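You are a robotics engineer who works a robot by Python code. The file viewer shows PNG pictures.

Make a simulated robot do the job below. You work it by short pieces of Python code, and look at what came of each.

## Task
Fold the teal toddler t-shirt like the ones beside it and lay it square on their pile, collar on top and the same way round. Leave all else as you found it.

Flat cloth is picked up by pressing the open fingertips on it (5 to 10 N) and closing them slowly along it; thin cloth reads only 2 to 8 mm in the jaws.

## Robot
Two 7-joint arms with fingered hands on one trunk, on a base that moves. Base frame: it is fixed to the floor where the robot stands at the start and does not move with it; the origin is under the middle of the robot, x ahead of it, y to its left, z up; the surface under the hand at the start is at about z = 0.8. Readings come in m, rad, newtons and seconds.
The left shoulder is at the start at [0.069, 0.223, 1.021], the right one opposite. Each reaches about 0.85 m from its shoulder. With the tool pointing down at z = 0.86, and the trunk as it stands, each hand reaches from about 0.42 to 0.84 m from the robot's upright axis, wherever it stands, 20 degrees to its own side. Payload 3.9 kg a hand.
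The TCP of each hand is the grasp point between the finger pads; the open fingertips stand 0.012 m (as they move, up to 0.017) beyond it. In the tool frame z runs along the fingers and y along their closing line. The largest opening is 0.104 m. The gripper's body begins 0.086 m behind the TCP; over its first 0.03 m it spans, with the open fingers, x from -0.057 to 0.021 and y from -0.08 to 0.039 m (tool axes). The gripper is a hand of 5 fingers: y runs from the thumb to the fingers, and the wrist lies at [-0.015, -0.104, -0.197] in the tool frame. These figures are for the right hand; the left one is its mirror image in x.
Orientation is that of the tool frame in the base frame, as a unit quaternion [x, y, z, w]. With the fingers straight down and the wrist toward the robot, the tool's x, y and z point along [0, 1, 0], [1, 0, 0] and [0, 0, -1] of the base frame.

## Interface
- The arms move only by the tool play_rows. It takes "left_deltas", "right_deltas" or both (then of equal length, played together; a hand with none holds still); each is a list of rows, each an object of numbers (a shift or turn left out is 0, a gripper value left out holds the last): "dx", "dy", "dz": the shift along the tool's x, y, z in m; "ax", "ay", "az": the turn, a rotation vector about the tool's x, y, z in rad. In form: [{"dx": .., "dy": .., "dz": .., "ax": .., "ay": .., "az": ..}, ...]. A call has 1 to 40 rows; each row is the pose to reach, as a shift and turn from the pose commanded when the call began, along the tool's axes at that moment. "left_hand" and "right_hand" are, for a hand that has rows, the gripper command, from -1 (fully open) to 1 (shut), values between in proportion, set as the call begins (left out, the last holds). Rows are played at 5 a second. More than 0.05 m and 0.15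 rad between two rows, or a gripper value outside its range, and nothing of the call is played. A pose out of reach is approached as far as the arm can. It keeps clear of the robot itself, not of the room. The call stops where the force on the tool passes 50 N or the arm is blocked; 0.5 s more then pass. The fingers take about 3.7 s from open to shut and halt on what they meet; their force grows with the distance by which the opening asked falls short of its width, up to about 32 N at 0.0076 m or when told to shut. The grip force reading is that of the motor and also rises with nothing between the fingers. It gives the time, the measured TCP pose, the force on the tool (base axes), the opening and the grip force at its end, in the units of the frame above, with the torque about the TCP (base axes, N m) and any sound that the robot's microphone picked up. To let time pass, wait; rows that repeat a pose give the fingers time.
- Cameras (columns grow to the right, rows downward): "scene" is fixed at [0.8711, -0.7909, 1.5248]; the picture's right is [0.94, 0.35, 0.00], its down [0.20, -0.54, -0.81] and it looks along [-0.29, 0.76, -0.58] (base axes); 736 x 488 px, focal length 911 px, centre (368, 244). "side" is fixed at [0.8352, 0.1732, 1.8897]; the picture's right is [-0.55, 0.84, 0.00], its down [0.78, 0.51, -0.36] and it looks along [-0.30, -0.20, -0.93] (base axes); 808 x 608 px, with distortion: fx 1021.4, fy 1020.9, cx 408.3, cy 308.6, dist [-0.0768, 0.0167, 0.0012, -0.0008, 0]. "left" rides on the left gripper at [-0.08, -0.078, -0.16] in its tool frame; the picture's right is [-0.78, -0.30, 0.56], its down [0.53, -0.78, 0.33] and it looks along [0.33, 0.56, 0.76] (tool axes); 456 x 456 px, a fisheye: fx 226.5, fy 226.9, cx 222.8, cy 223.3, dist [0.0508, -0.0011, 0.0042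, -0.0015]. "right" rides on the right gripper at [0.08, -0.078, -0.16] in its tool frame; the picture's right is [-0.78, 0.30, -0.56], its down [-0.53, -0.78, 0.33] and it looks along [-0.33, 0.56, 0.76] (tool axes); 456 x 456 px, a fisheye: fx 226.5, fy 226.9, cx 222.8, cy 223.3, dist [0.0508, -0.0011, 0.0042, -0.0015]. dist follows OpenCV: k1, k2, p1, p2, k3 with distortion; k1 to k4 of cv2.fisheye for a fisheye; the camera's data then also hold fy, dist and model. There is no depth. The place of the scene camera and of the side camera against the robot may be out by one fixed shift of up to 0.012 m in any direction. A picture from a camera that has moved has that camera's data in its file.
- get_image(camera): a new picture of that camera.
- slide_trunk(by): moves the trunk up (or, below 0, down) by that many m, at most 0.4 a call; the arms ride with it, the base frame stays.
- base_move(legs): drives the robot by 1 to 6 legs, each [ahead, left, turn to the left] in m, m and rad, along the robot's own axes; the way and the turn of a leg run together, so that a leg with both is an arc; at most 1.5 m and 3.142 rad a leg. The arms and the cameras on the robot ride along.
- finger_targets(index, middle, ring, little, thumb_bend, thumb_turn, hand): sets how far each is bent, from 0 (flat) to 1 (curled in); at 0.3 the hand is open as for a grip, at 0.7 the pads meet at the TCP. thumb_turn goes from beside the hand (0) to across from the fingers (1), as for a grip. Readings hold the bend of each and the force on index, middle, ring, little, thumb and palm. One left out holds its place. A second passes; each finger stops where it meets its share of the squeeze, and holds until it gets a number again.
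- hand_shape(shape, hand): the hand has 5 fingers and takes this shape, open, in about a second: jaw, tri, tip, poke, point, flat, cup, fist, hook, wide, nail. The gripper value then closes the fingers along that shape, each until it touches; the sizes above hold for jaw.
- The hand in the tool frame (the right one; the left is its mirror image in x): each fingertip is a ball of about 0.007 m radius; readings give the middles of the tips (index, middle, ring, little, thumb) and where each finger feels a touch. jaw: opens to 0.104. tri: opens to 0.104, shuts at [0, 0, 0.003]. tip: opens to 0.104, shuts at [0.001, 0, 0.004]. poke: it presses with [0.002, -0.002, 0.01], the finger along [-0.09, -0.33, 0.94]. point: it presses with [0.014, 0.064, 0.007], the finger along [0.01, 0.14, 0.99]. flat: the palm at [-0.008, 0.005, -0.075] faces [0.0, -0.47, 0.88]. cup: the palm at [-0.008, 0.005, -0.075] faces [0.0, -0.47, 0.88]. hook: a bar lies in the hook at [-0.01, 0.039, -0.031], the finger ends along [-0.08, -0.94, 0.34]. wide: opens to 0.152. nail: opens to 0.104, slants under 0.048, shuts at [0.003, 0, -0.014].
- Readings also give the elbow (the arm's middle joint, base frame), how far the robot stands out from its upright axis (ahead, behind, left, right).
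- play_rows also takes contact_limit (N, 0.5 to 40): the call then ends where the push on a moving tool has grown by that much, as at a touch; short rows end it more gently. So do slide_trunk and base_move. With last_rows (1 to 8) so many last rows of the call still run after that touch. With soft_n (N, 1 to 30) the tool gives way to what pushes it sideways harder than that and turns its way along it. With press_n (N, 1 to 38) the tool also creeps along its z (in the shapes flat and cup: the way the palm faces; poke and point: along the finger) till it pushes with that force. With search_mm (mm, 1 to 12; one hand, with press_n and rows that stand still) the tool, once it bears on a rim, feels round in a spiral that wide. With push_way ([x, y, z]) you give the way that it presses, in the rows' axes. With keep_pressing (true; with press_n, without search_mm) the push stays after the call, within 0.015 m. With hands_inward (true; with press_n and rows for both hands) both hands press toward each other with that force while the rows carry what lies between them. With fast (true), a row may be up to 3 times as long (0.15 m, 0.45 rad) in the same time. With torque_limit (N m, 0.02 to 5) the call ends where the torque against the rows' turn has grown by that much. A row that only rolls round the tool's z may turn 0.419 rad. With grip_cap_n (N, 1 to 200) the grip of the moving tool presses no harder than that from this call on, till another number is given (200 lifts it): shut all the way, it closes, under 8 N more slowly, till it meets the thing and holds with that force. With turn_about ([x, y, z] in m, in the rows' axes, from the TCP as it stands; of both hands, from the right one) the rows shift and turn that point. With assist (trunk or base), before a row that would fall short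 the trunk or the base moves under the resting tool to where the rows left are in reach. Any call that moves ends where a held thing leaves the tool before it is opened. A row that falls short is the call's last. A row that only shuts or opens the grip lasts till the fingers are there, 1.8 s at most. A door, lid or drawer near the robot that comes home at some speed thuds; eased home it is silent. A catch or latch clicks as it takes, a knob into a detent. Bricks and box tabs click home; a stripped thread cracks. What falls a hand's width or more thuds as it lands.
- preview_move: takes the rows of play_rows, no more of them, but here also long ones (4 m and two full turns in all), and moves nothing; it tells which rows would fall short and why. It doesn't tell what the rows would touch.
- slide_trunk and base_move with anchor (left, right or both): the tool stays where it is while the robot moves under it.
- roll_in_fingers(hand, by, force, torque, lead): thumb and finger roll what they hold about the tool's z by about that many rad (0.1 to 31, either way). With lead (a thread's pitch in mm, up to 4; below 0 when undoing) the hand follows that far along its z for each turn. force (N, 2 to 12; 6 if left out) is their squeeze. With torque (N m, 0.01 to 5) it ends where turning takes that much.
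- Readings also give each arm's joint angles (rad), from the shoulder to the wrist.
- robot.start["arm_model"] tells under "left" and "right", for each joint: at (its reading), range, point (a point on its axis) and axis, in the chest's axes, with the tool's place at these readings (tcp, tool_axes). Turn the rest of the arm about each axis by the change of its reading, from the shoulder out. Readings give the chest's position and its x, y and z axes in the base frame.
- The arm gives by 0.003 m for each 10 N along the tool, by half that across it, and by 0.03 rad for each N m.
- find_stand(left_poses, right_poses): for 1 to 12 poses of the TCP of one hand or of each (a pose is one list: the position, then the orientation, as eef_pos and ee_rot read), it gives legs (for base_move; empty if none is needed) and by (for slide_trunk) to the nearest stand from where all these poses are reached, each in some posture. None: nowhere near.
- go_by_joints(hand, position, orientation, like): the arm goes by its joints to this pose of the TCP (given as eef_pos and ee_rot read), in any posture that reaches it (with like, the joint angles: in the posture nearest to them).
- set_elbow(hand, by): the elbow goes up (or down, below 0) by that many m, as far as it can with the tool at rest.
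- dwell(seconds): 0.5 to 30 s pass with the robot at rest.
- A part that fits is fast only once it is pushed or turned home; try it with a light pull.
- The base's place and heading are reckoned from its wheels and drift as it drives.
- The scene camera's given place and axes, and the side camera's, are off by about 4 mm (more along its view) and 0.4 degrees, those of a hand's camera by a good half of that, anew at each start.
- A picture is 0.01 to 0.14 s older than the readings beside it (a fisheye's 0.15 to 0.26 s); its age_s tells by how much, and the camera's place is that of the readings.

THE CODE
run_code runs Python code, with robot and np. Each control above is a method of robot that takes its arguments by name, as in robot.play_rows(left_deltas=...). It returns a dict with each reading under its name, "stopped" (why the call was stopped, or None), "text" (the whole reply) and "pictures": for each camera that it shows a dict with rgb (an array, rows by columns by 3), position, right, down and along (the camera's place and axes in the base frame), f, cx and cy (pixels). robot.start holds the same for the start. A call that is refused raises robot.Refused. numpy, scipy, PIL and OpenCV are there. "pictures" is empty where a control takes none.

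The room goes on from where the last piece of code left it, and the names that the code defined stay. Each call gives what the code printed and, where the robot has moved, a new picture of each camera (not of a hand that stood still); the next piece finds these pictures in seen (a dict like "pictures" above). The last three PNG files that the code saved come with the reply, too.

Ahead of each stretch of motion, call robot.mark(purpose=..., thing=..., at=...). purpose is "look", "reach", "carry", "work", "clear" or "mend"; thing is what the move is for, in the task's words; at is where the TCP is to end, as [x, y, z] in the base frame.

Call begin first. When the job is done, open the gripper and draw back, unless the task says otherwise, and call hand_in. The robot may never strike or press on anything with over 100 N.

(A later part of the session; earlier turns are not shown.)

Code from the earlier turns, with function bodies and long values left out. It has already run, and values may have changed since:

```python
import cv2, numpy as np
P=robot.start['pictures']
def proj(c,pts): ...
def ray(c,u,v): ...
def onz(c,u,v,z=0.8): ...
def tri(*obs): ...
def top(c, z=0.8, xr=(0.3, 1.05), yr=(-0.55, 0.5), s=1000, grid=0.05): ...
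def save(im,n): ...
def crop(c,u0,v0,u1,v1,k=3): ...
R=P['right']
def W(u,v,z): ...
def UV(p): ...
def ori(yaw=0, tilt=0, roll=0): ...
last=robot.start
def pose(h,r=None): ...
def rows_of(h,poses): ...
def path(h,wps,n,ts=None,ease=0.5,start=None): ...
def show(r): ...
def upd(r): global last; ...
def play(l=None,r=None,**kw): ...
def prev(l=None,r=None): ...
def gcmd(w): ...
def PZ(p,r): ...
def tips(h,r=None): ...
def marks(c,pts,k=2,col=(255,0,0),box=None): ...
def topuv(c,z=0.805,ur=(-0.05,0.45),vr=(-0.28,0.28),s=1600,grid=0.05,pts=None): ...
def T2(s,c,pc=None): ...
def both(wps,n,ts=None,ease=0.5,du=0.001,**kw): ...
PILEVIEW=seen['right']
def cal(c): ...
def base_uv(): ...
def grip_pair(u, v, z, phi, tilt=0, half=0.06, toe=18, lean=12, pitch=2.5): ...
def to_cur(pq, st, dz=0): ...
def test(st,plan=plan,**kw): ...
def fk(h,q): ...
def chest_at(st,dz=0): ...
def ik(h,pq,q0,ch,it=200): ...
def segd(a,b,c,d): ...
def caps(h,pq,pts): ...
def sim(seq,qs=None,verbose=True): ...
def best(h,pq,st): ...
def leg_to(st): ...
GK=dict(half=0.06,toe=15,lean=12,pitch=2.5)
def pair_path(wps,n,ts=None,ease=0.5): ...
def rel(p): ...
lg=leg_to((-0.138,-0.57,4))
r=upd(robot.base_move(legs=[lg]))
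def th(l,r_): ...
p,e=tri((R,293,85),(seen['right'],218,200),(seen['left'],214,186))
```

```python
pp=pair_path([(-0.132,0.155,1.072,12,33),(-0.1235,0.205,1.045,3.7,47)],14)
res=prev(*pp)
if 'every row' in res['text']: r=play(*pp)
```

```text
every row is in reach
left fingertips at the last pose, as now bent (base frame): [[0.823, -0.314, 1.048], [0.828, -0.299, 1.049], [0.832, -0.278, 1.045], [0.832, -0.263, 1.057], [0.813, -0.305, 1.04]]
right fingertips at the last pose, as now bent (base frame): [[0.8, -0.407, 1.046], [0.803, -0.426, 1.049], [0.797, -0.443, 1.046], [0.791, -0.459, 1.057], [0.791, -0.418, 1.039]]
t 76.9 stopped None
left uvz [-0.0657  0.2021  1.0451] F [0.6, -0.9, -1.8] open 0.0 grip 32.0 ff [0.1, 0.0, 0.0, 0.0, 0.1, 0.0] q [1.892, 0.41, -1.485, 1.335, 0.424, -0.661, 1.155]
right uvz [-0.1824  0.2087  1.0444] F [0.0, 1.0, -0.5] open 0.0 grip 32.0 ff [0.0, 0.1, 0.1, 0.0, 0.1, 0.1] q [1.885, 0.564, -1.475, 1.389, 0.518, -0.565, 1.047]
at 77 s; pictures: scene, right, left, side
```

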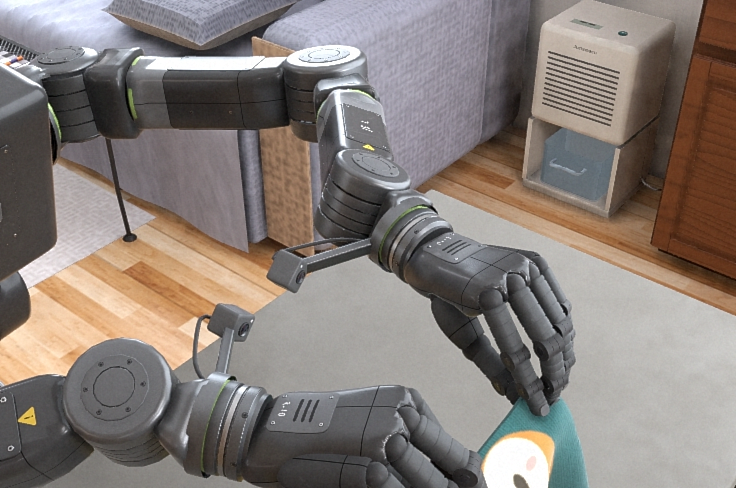

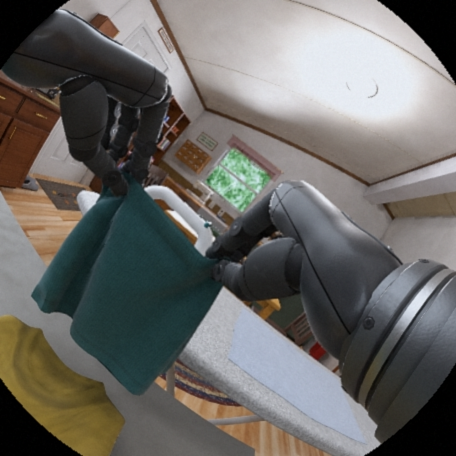

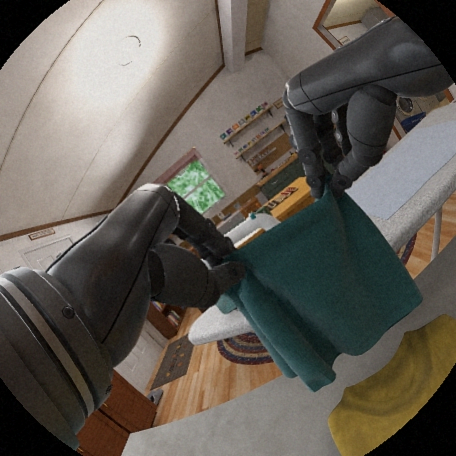

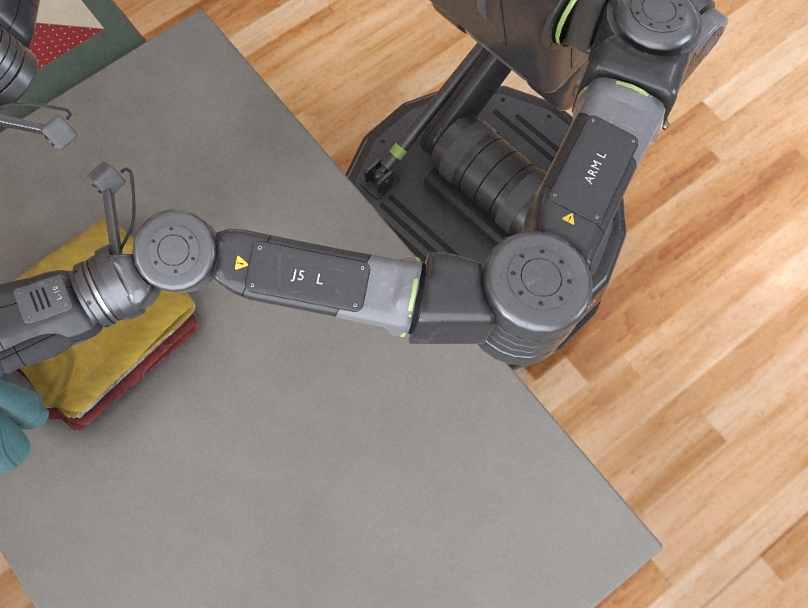

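```python
save(np.hstack([crop(seen['left'],160,150,456,450,2.7),crop(seen['right'],24,150,320,450,2.7)]),'a.png')
save(crop(seen['side'],0,230,240,500,4),'b.png')
```

```text
at 77 s; pictures: a.png, b.png
```

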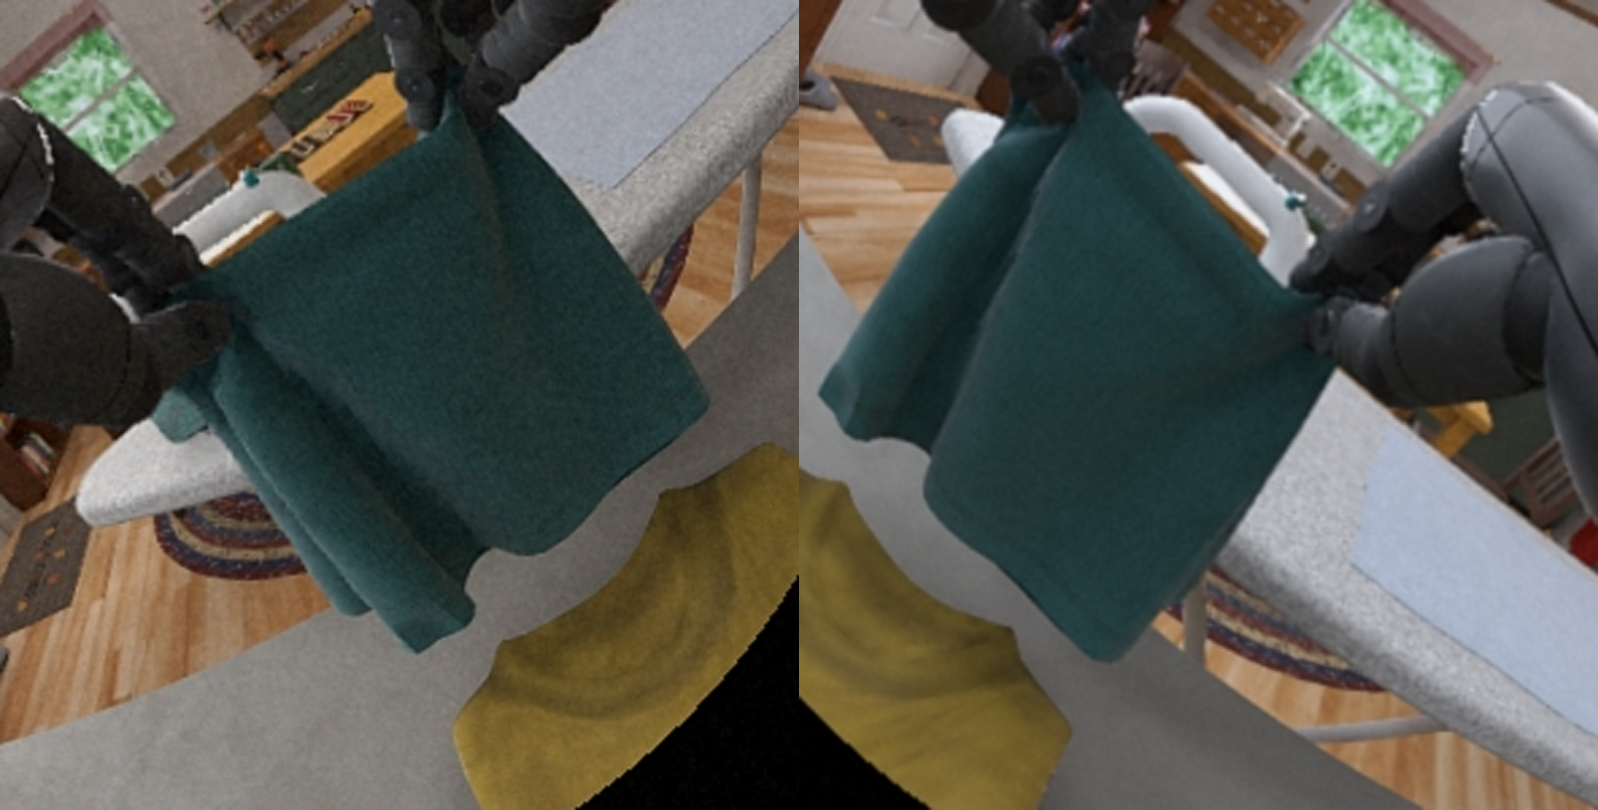

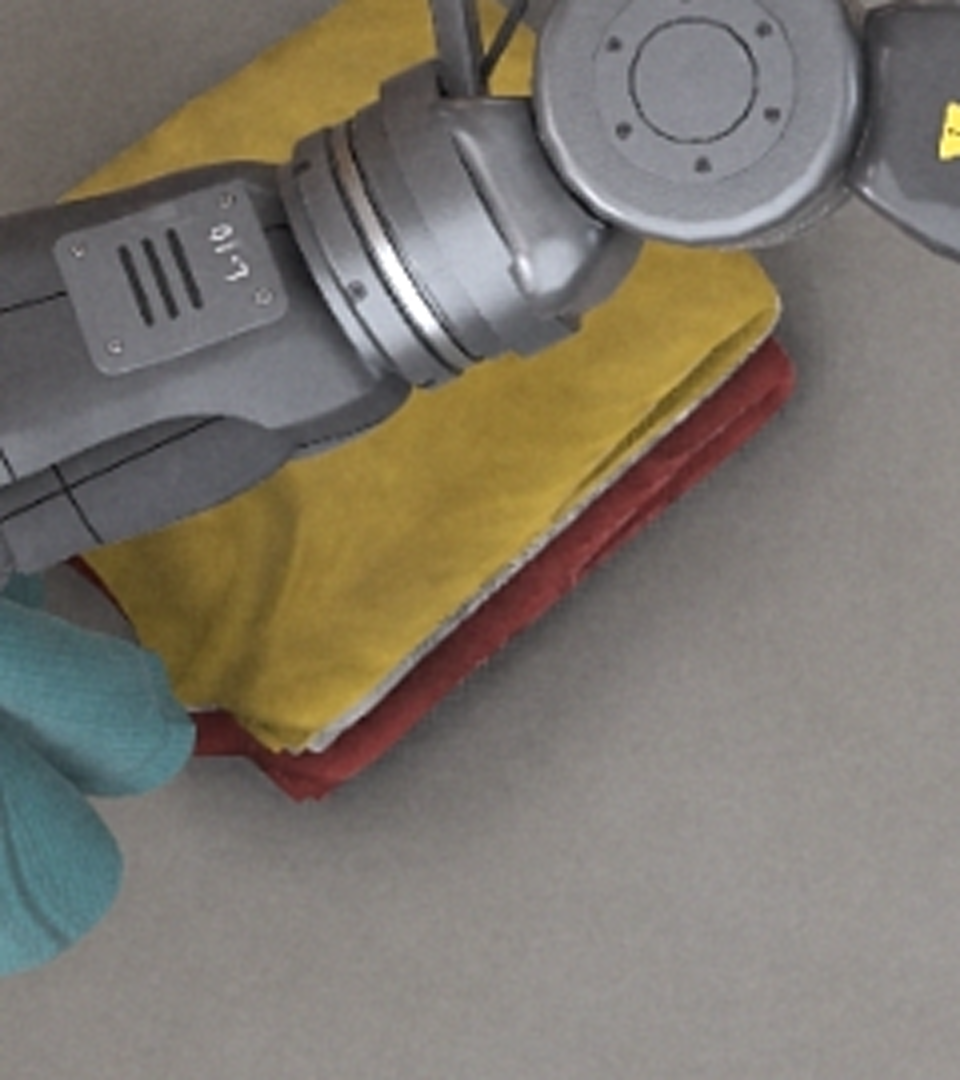

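```python
print('hem right',th((422,299),(137,394)),'hem left',th((315,392),(32,297)),'mid',th((357,355),(75,340)))
print('yellow collar tips',th((405,333),(103,383)),th((346,387),(42,330)),'right shoulder',th((444,314),(125,421)))
print(tri((seen['left'],315,392),(cal(seen['side']),48,412)), UV(tri((seen['left'],315,392),(cal(seen['side']),48,412))[0]))
print(UV(tri((seen['left'],346,387),(cal(P['side']),41,406))[0]),UV(tri((seen['left'],328,421),(cal(P['side']),77,417))[0]))
save(np.hstack([topuv(seen[h],z=0.852,ur=(-0.26,-0.0),vr=(0.05,0.30),s=3000,grid=0.02) for h in('left','right')]),'a.png')
```

```text
hem right (array([-0.2073,  0.1955,  0.8708]), [0.0022, 0.0022]) hem left (array([-0.0509,  0.1844,  0.8765]), [0.0021, 0.0021]) mid (array([-0.1111,  0.2182,  0.8441]), [0.0007, 0.0007])
yellow collar tips (array([-0.1717,  0.1984,  0.8428]), [0.0021, 0.0021]) (array([-0.0791,  0.1879,  0.8463]), [0.0017, 0.0017]) right shoulder (array([-0.2159,  0.1737,  0.8466]), [0.0014, 0.0014])
(array([ 0.8007, -0.2851,  0.8801]), [0.0022, 0.0022]) [-0.0533  0.1809  0.8801]
[-0.0799  0.1868  0.8462] [-0.045   0.1638  0.8431]
at 77 s; pictures: a.png
```

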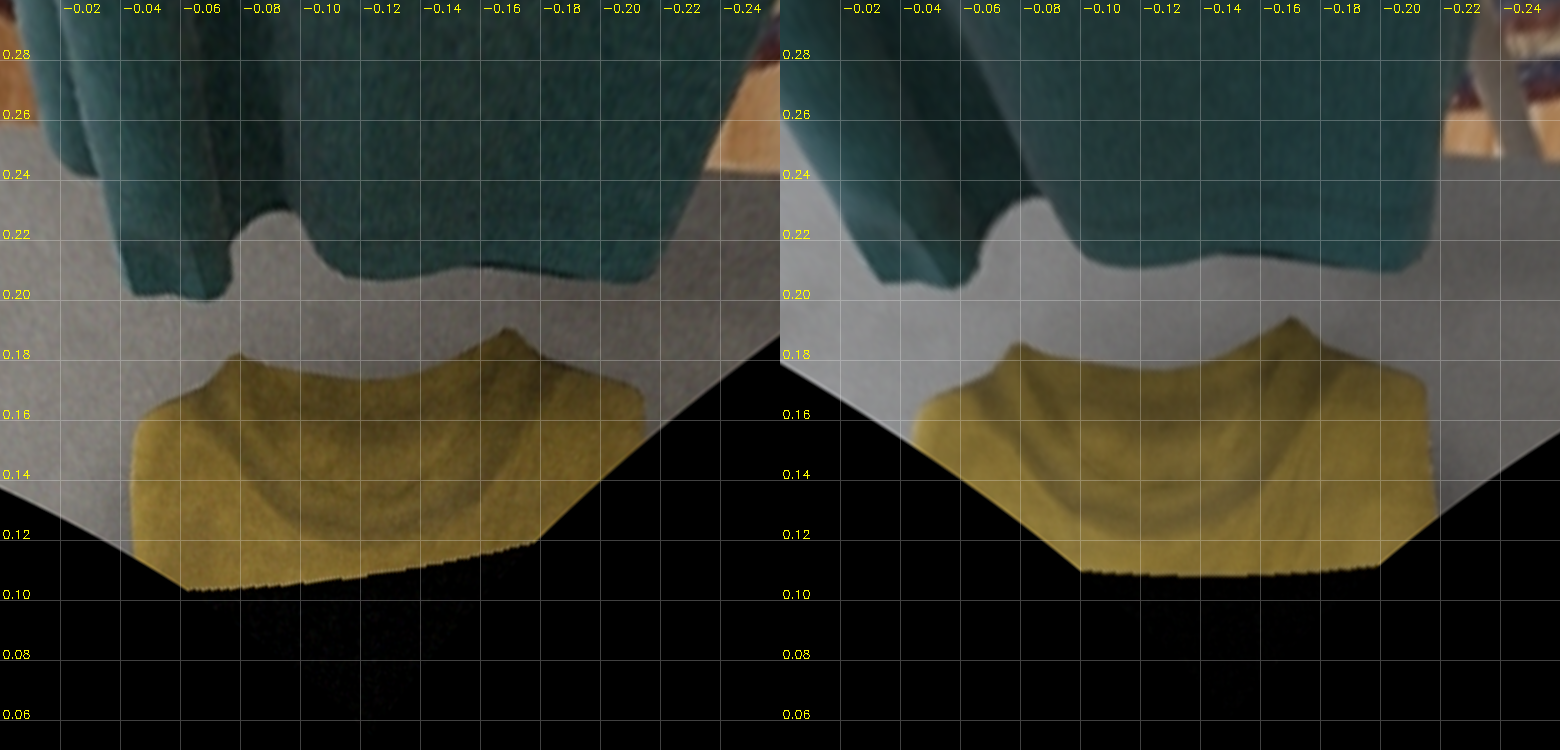

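```python
def pu(v): return -0.137+(v+0.008)*0.058
pp=pair_path([(pu(0.198),0.198,1.018,3.7,48),(pu(0.175),0.175,1.0,3.7,50),(pu(0.13),0.13,0.984,3.7,53),(pu(0.09),0.09,0.957,3.7,56)],13)
r=play(*pp)
```

```text
t 82.9 stopped None
left uvz [-0.0727  0.0858  0.958 ] F [1.1, -0.5, -1.7] open 0.0 grip 32.0 ff [0.1, 0.0, 0.0, 0.1, 0.0, 0.0] q [1.58, 0.602, -1.443, 1.908, -0.169, -0.963, 1.433]
right uvz [-0.1884  0.0934  0.9576] F [0.0, 0.6, -0.6] open 0.0 grip 32.3 ff [0.1, 0.0, 0.0, 0.1, 0.0, 0.0] q [1.475, 0.775, -1.316, 1.96, -0.157, -0.817, 1.372]
at 83 s; pictures: scene, right, left, side
```

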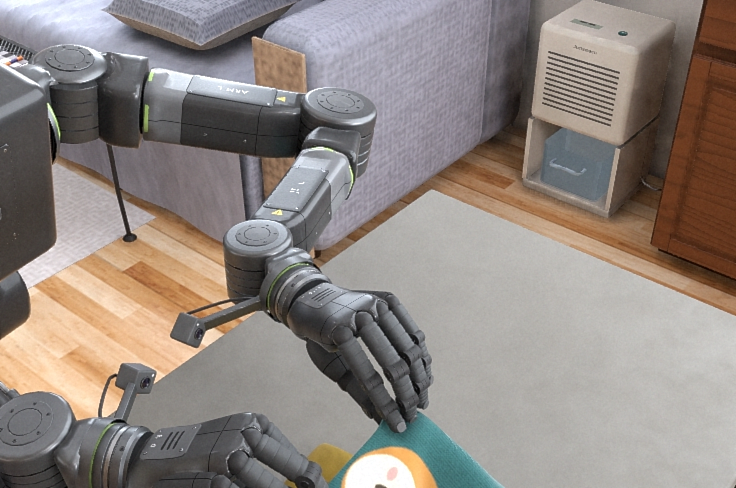

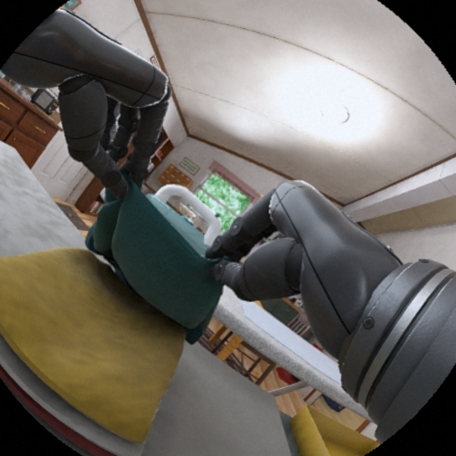

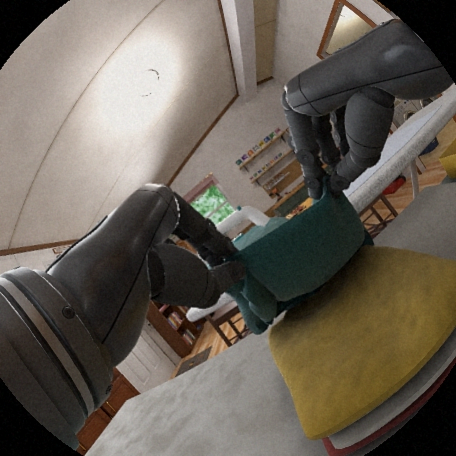

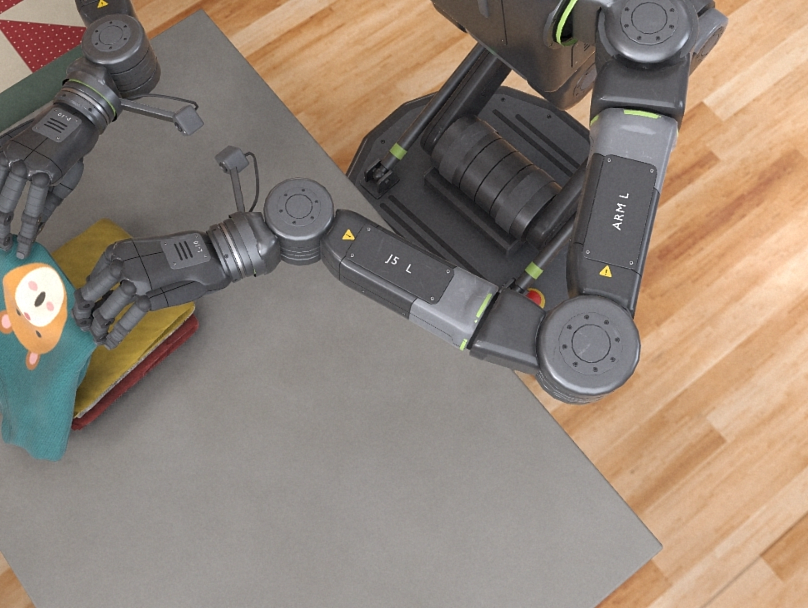

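```python
print(UV(last['left_elbow']),UV(last['right_elbow']))
wps=[(pu(0.055),0.055,0.928,3.7,57),(pu(0.028),0.028,0.903,3.7,58),(pu(0.012),0.012,0.888,3.7,58)]
sim([(base_uv(),grip_pair(*w,**GK)) for w in wps])
print('quilt corner',UV(tri((P['side'],105,29),(PILEVIEW,305,358))[0]))
r=play(*pair_path(wps,10));print(UV(last['left_elbow']),UV(last['right_elbow']))
```

```text
[ 0.2745 -0.2476  0.968 ] [-0.5574 -0.2355  0.952 ]
l e0.000 q[ 1.5  0.6 -1.5  2.  -0.3 -1.   1.5] el[ 0.28 -0.26  0.94] r e0.000 q[ 1.4  0.8 -1.3  2.1 -0.3 -0.9  1.4] el[-0.57 -0.26  0.93]  gap 0.027 cam-cam
l e0.000 q[ 1.4  0.6 -1.5  2.1 -0.4 -1.1  1.5] el[ 0.28 -0.27  0.92] r e0.000 q[ 1.3  0.9 -1.3  2.1 -0.4 -0.9  1.5] el[-0.57 -0.27  0.91]  gap 0.027 cam-cam
l e0.000 q[ 1.4  0.6 -1.5  2.1 -0.5 -1.1  1.5] el[ 0.29 -0.27  0.91] r e0.000 q[ 1.2  0.9 -1.3  2.2 -0.5 -0.9  1.5] el[-0.58 -0.28  0.9 ]  gap 0.027 cam-cam
quilt corner [-0.2341 -0.0659  1.0268]
t 88.4 stopped None
left uvz [-0.0771  0.0085  0.8868] F [1.3, -0.5, -1.6] open 0.0 grip 32.6 ff [0.0, 0.0, 0.0, 0.0, 0.1, 0.0] q [1.363, 0.654, -1.517, 2.124, -0.487, -1.14, 1.508]
right uvz [-0.1934  0.0158  0.8881] F [-0.1, 0.5, -0.2] open 0.0 grip 31.2 ff [0.0, 0.0, 0.0, 0.1, 0.0, 0.1] q [1.23, 0.855, -1.346, 2.187, -0.471, -0.953, 1.473]
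[ 0.2867 -0.2748  0.912 ] [-0.5785 -0.2743  0.905 ]
at 88 s; pictures: scene, right, left, side
```

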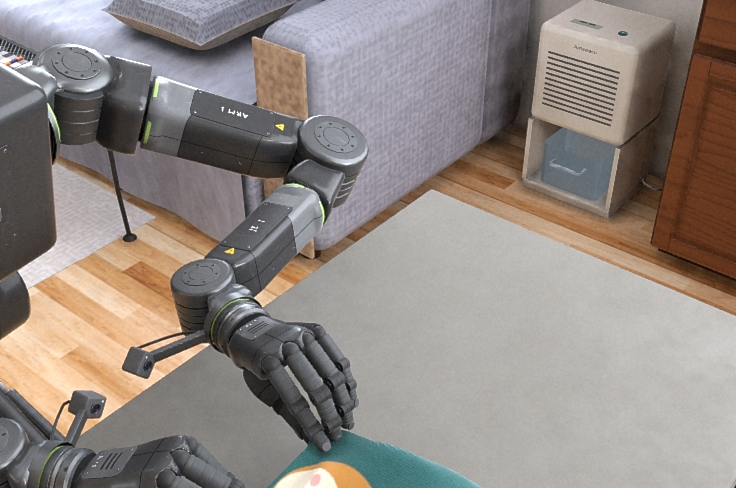

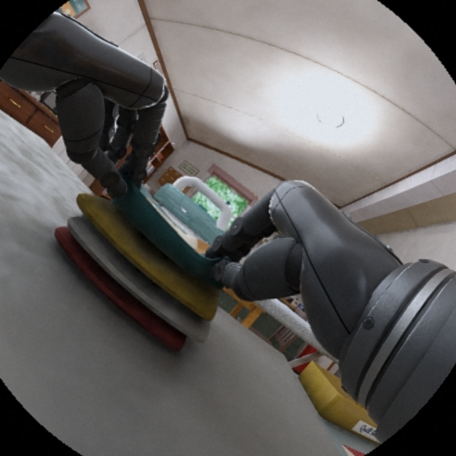

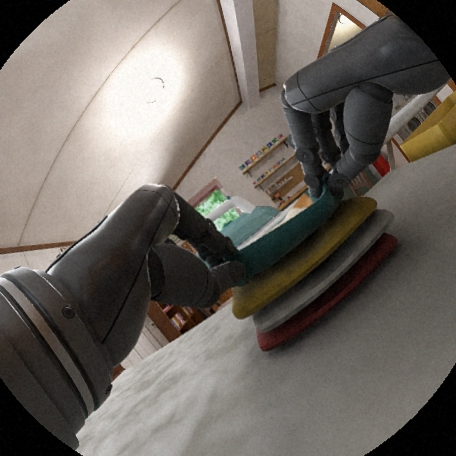

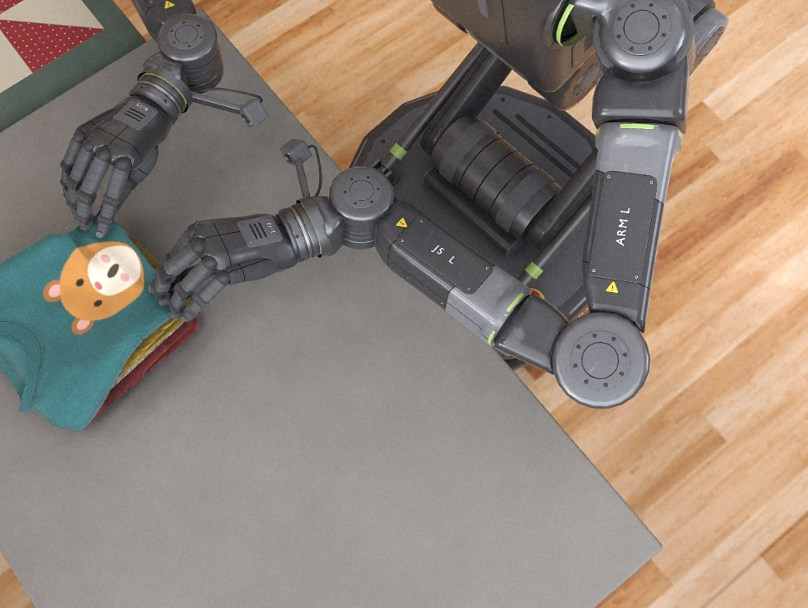

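```python
YEL=np.array([(-0.060,-0.010),(-0.137,-0.008),(-0.216,0.002),(-0.219,0.09),(-0.216,0.174),(-0.171,0.196),(-0.125,0.18),(-0.079,0.187),(-0.045,0.165),(-0.05,0.08)])
def pileview(c,z):
    return topuv(c,z=z,ur=(-0.26,0.0),vr=(-0.06,0.25),s=2800,grid=0.02,pts=[W(u,v,z) for u,v in YEL])
save(pileview(cal(seen['side']),0.875),'a.png')
save(np.hstack([crop(seen['left'],160,150,456,400,2.7),crop(seen['right'],0,150,296,400,2.7)]),'b.png')
save(crop(seen['side'],0,200,240,480,4),'c.png')
```

```text
at 88 s; pictures: a.png, b.png, c.png
```

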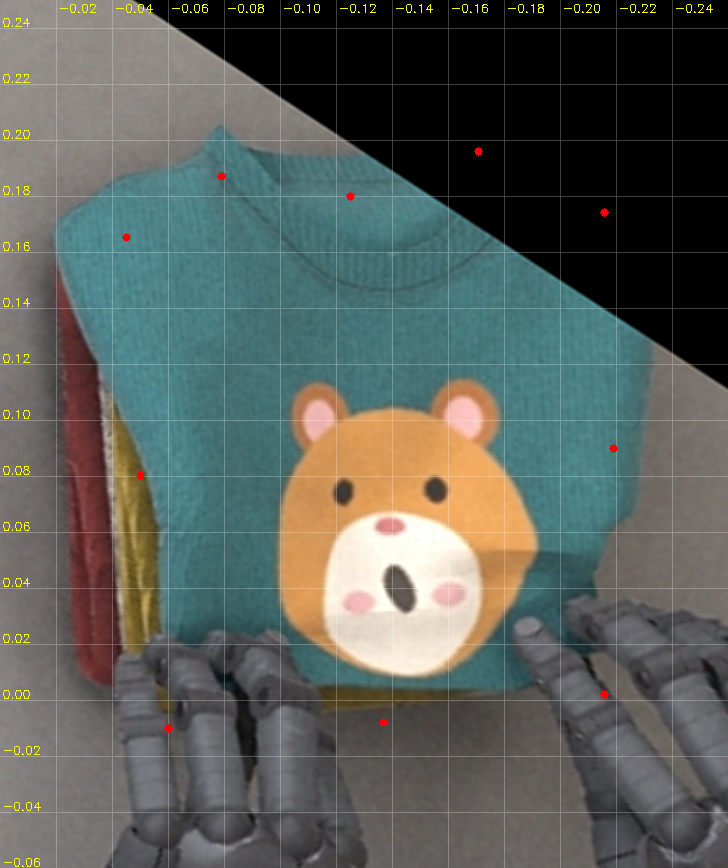

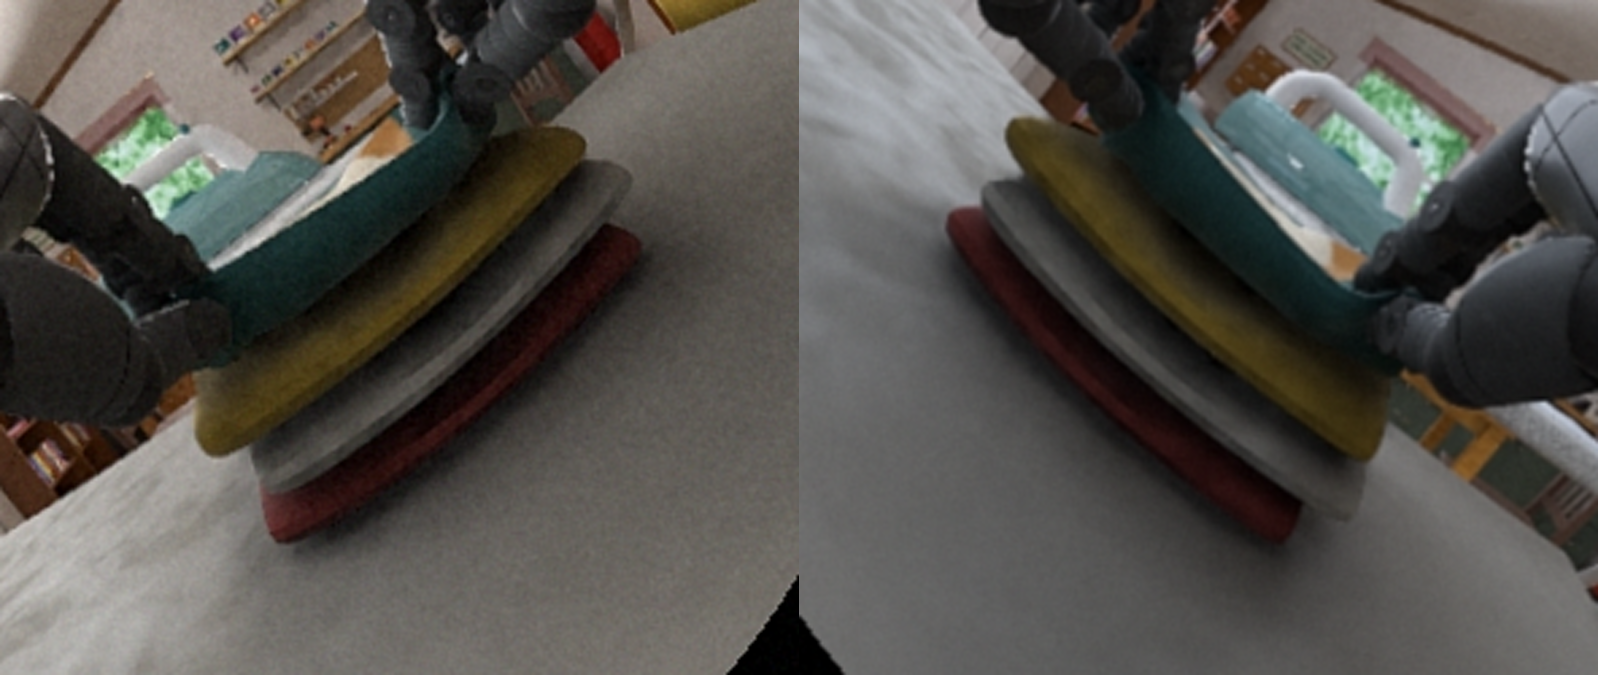

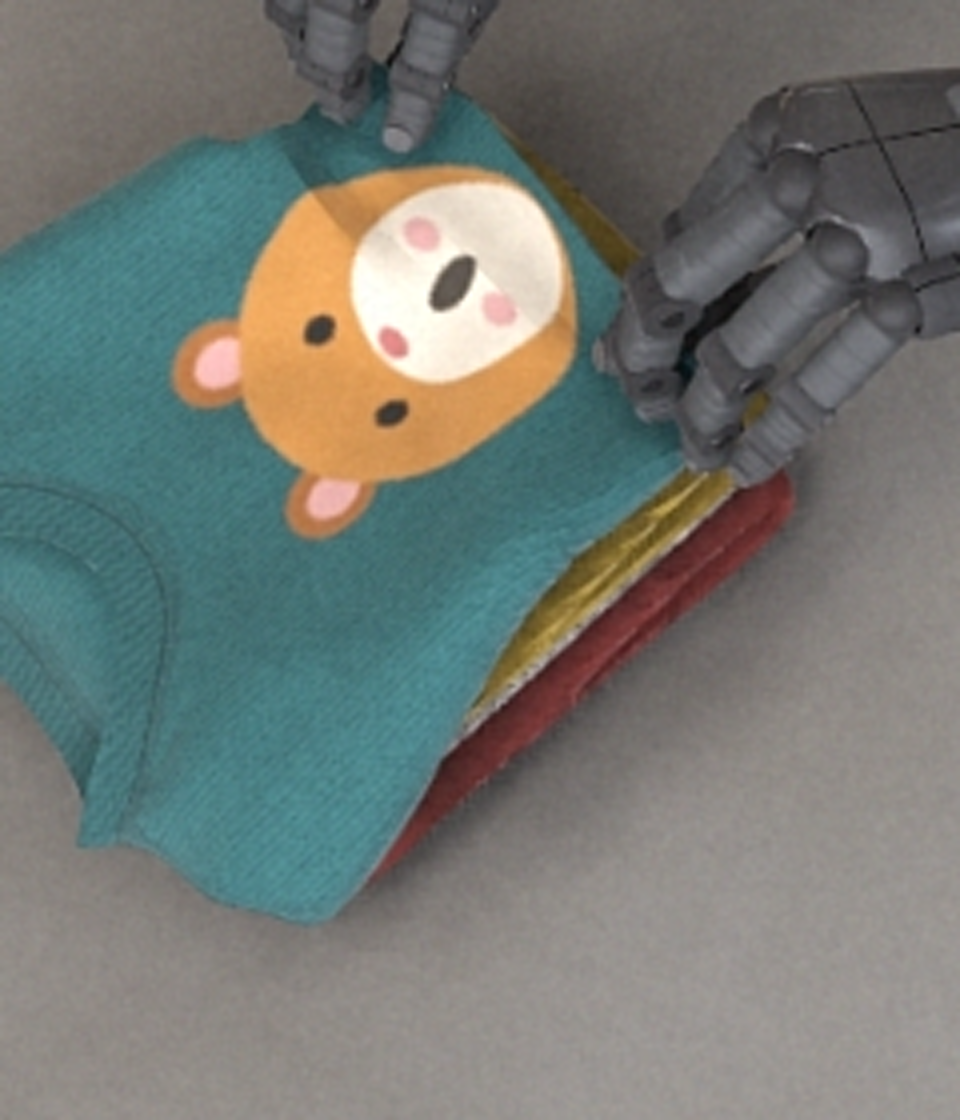

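```python
r=play(*pair_path([(-0.134,0.001,0.883,3.7,54)],4))
robot.mark(purpose="clear",thing="folded teal t-shirt on the pile: let go",at=W(-0.137,-0.06,0.94).tolist())
a=grip_pair(-0.134,0.0,0.887,3.7,45,**GK)
l=path('left',[a[0]],6,ease=0);r_=path('right',[a[1]],6,ease=0)
b=grip_pair(-0.136,-0.032,0.899,3.7,38,**GK)
c=grip_pair(-0.136,-0.04,0.95,3.7,15,**{**GK,'half':0.095,'lean':6,'toe':18})
l+=path('left',[b[0],c[0]],9,start=l[-1]);r_+=path('right',[b[1],c[1]],9,start=r_[-1])
r=play(l,r_,left_hand=gcmd(0.032),right_hand=gcmd(0.032))
```

```text
t 90.1 stopped None
left uvz [-0.0769 -0.0022  0.8829] F [1.4, -0.5, -1.1] open 0.0 grip 31.7 ff [0.0, 0.0, 0.1, 0.0, 0.0, 0.1] q [1.374, 0.661, -1.506, 2.168, -0.386, -1.169, 1.47]
right uvz [-0.1928  0.0048  0.8833] F [0.3, 0.4, 0.2] open 0.0 grip 32.5 ff [0.0, 0.0, 0.0, 0.0, 0.0, 0.0] q [1.241, 0.864, -1.347, 2.227, -0.387, -0.981, 1.442]
t 93.6 stopped None
left uvz [-0.0412 -0.0464  0.9503] F [-0.2, 0.0, -0.4] open 0.0338 grip 0.0 ff [0.1, 0.0, 0.1, 0.1, 0.1, 0.0] q [1.792, 0.705, -1.264, 2.14, 0.925, -1.379, 1.115]
right uvz [-0.2308 -0.0339  0.9495] F [-0.2, 0.1, -0.1] open 0.0341 grip 0.1 ff [0.1, 0.0, 0.0, 0.0, 0.1, 0.1] q [1.778, 0.904, -1.248, 2.178, 1.002, -1.262, 0.984]
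at 94 s; pictures: scene, right, left, side
```

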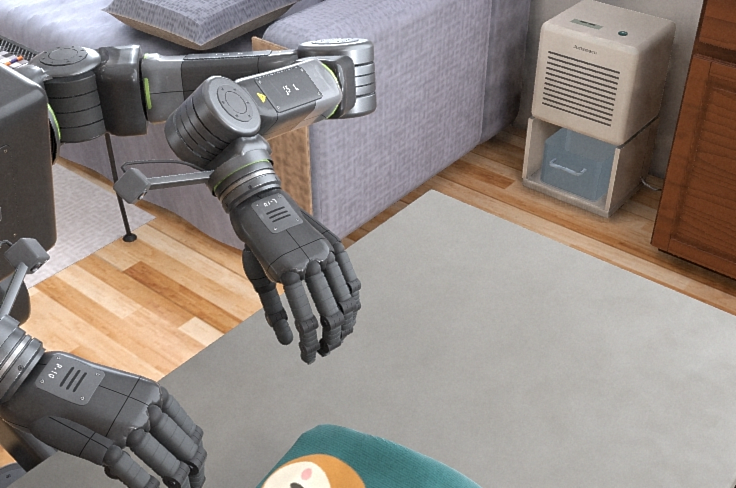

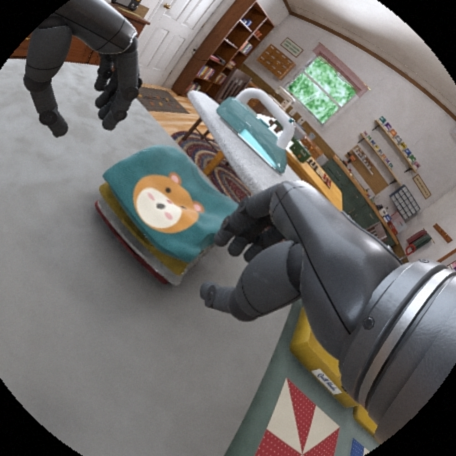

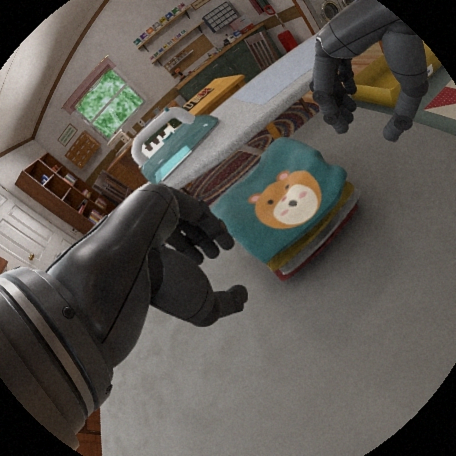

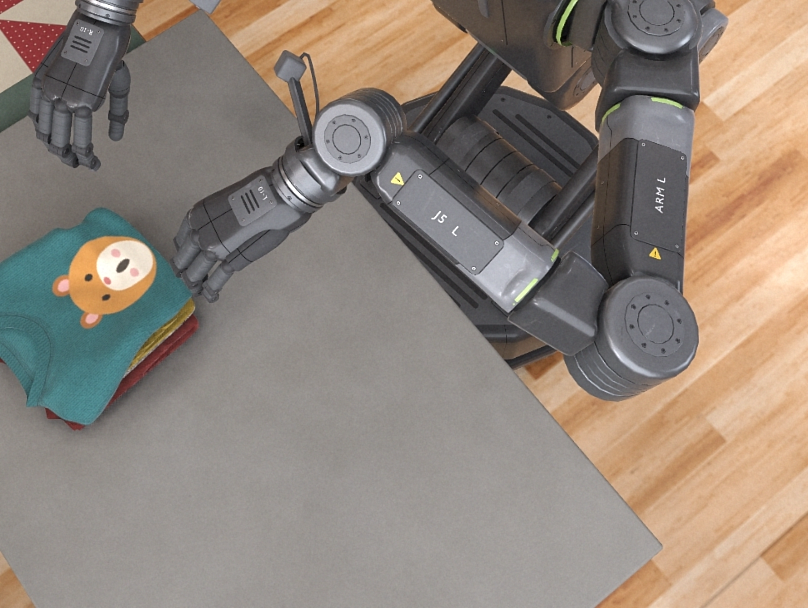

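```python
save(np.hstack([pileview(cal(seen['side']),0.872),pileview(seen['left'],0.872),pileview(seen['right'],0.872)]),'a.png')
save(np.hstack([crop(seen['left'],200,100,456,330,3.3),crop(seen['right'],0,100,256,330,3.3)]),'b.png')
save(crop(seen['side'],0,200,240,480,4),'c.png')
```

```text
at 94 s; pictures: b.png, c.png
```

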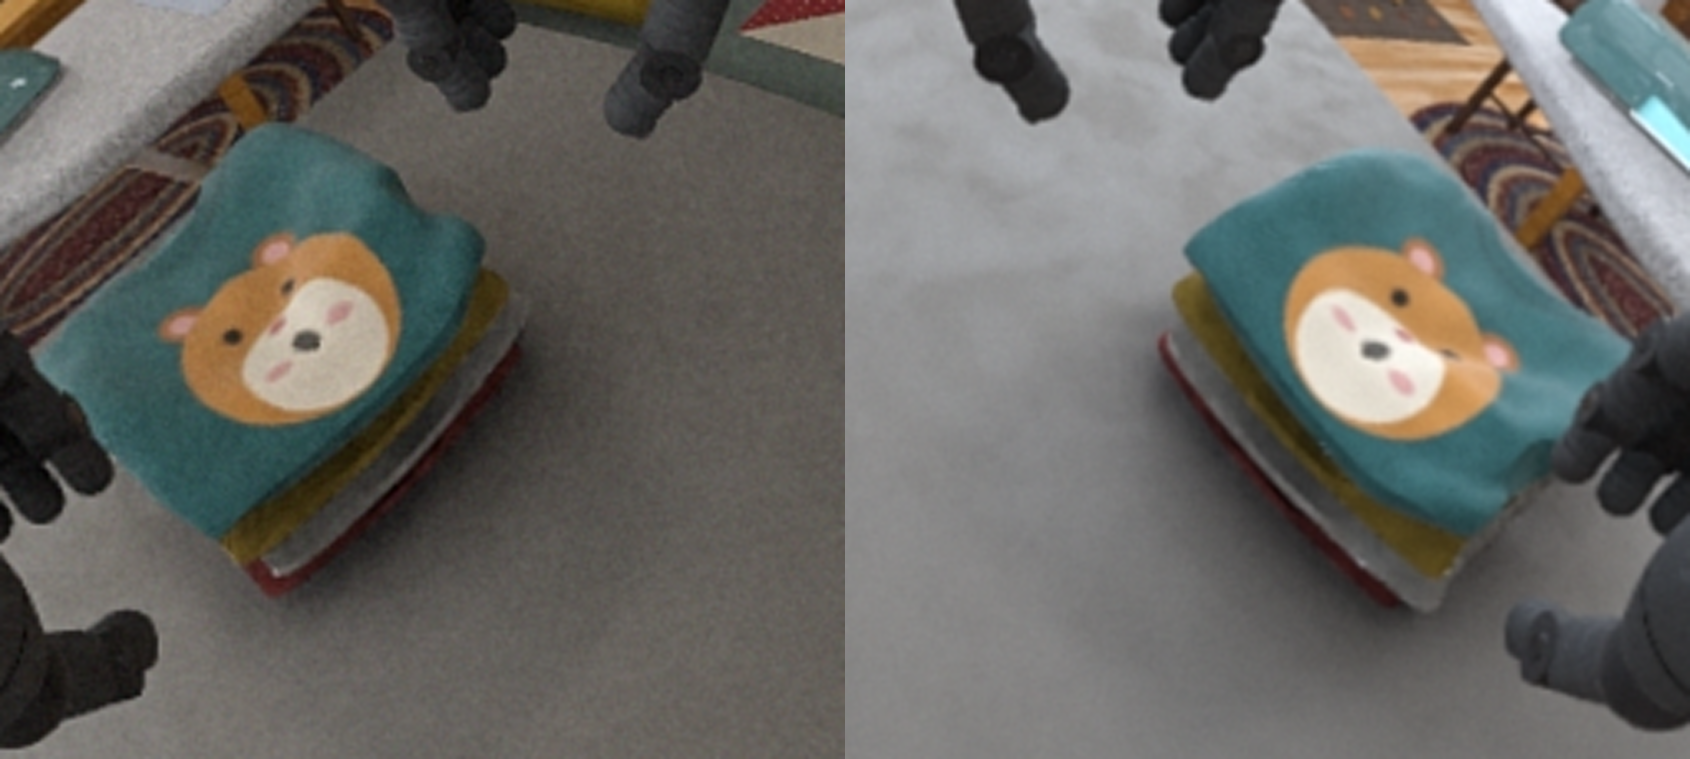

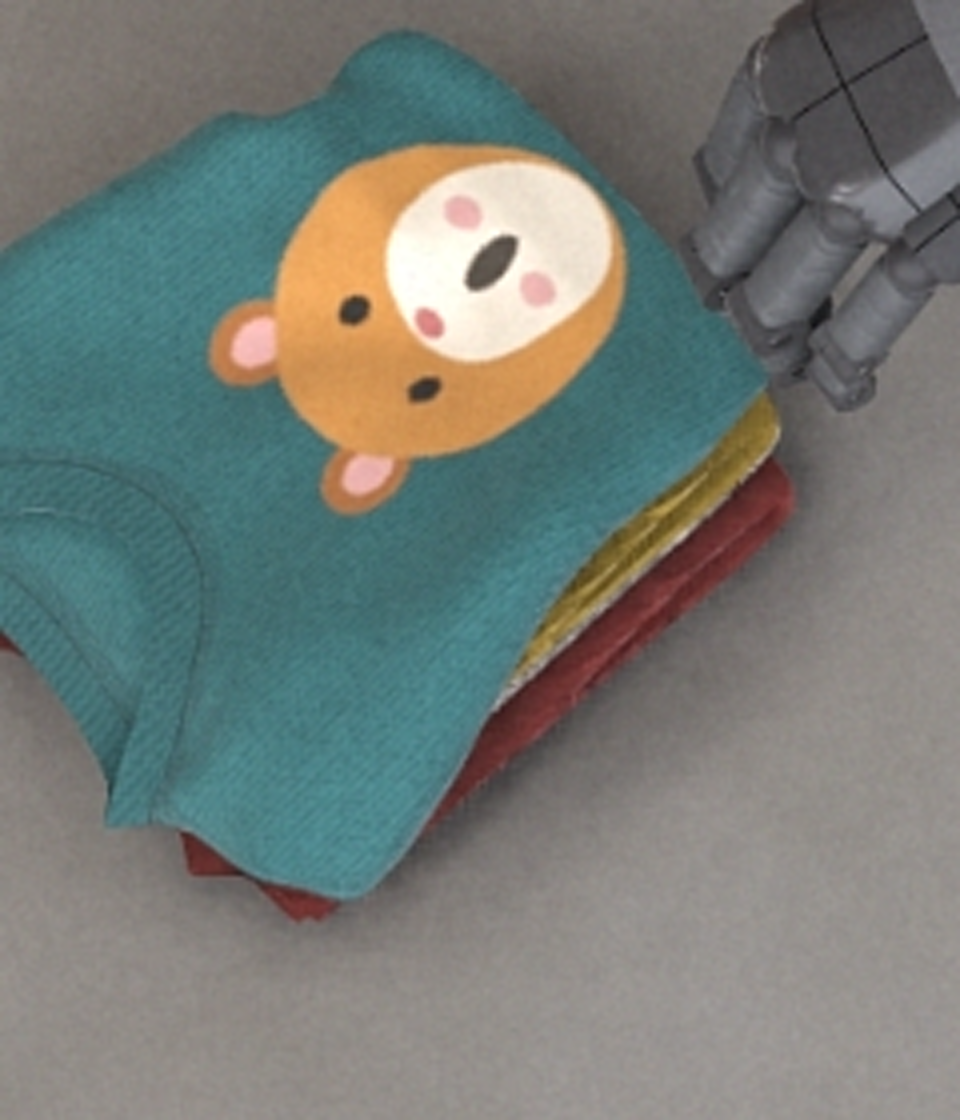

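```python
SD=cal(seen['side']);SC=cal(seen['scene']);LC=seen['left'];RC=seen['right']
def t3(*o):
    p,e=tri(*o);return UV(p),e
print('nose',t3((SD,123,265.5),(LC,293,203.5),(RC,160.5,206)))
print('eye L',t3((SD,106,297),(LC,270.5,202),(RC,168,190.5)))
print('eye R',t3((SD,88.5,277.5),(LC,287.5,187),(RC,182.5,207.5)))
print('ear L',t3((SD,91,318),(LC,255,198.5),(RC,175.5,179)))
print('ear R',t3((SD,63,286),(LC,283.5,176.5),(RC,197.5,208)))
print('corner L',t3((SD,192,296),(LC,267,263),(RC,103,176)))
print('corner R',t3((SD,100,208),(LC,346,173),(RC,189,262)))
print('right bump',t3((SD,56,229),(LC,318,151)))
save(np.hstack([pileview(SD,0.88),pileview(LC,0.88)]),'a.png')
```

```text
nose (array([-0.1364,  0.0286,  0.8808]), [0.0003, 0.0027, 0.0026])
eye L (array([-0.1197,  0.0638,  0.8783]), [0.0005, 0.0025, 0.0024])
eye R (array([-0.1522,  0.0647,  0.8765]), [0.0003, 0.0024, 0.0022])
ear L (array([-0.1088,  0.0899,  0.882 ]), [0.0007, 0.003, 0.0029])
ear R (array([-0.1637,  0.0915,  0.8746]), [0.0004, 0.0025, 0.0027])
corner L (array([-0.0617, -0.0073,  0.8729]), [0.0007, 0.0034, 0.003])
corner R (array([-0.2134,  0.0068,  0.8752]), [0.0006, 0.0023, 0.002])
right bump (array([-0.2178,  0.0587,  0.888 ]), [0.0002, 0.0002])
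at 94 s; pictures: a.png
```

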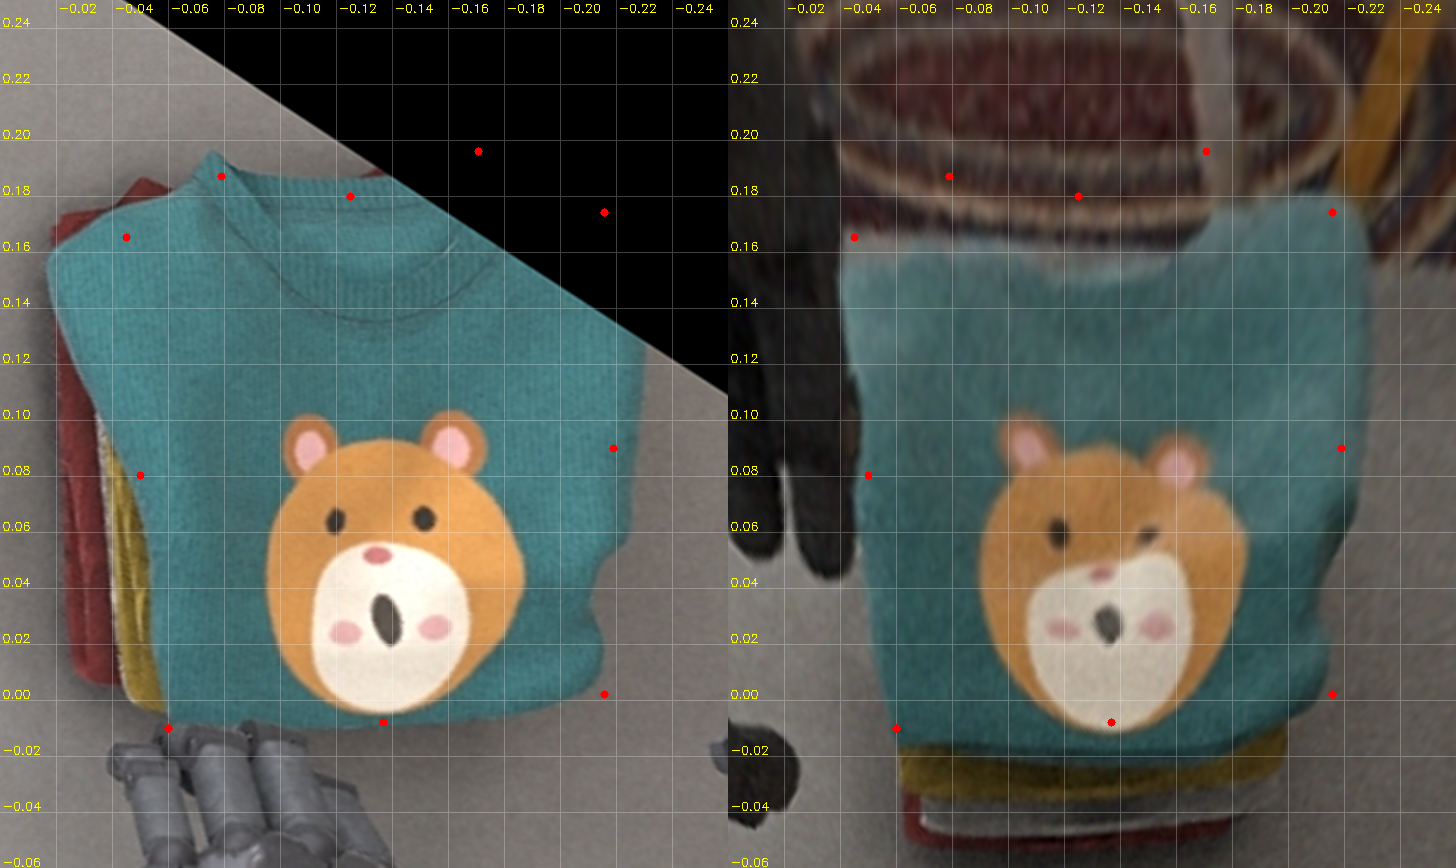

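```python
save(np.hstack([crop(PILEVIEW,260,280,400,456,5),crop(RC,250,280,390,456,5),crop(LC,316,0,456,176,5)]),'a.png')
print('label',t3((PILEVIEW,318,364),(RC,326,381)))
print('quilt corner',t3((P['side'],105,29),(RC,287,377)))
```

```text
label (array([-0.6062,  0.1025,  0.798 ]), [0.0054, 0.0054])
quilt corner (array([-0.3043, -0.1055,  0.9968]), [0.0098, 0.0098])
at 94 s; pictures: none, as the robot has not moved
```

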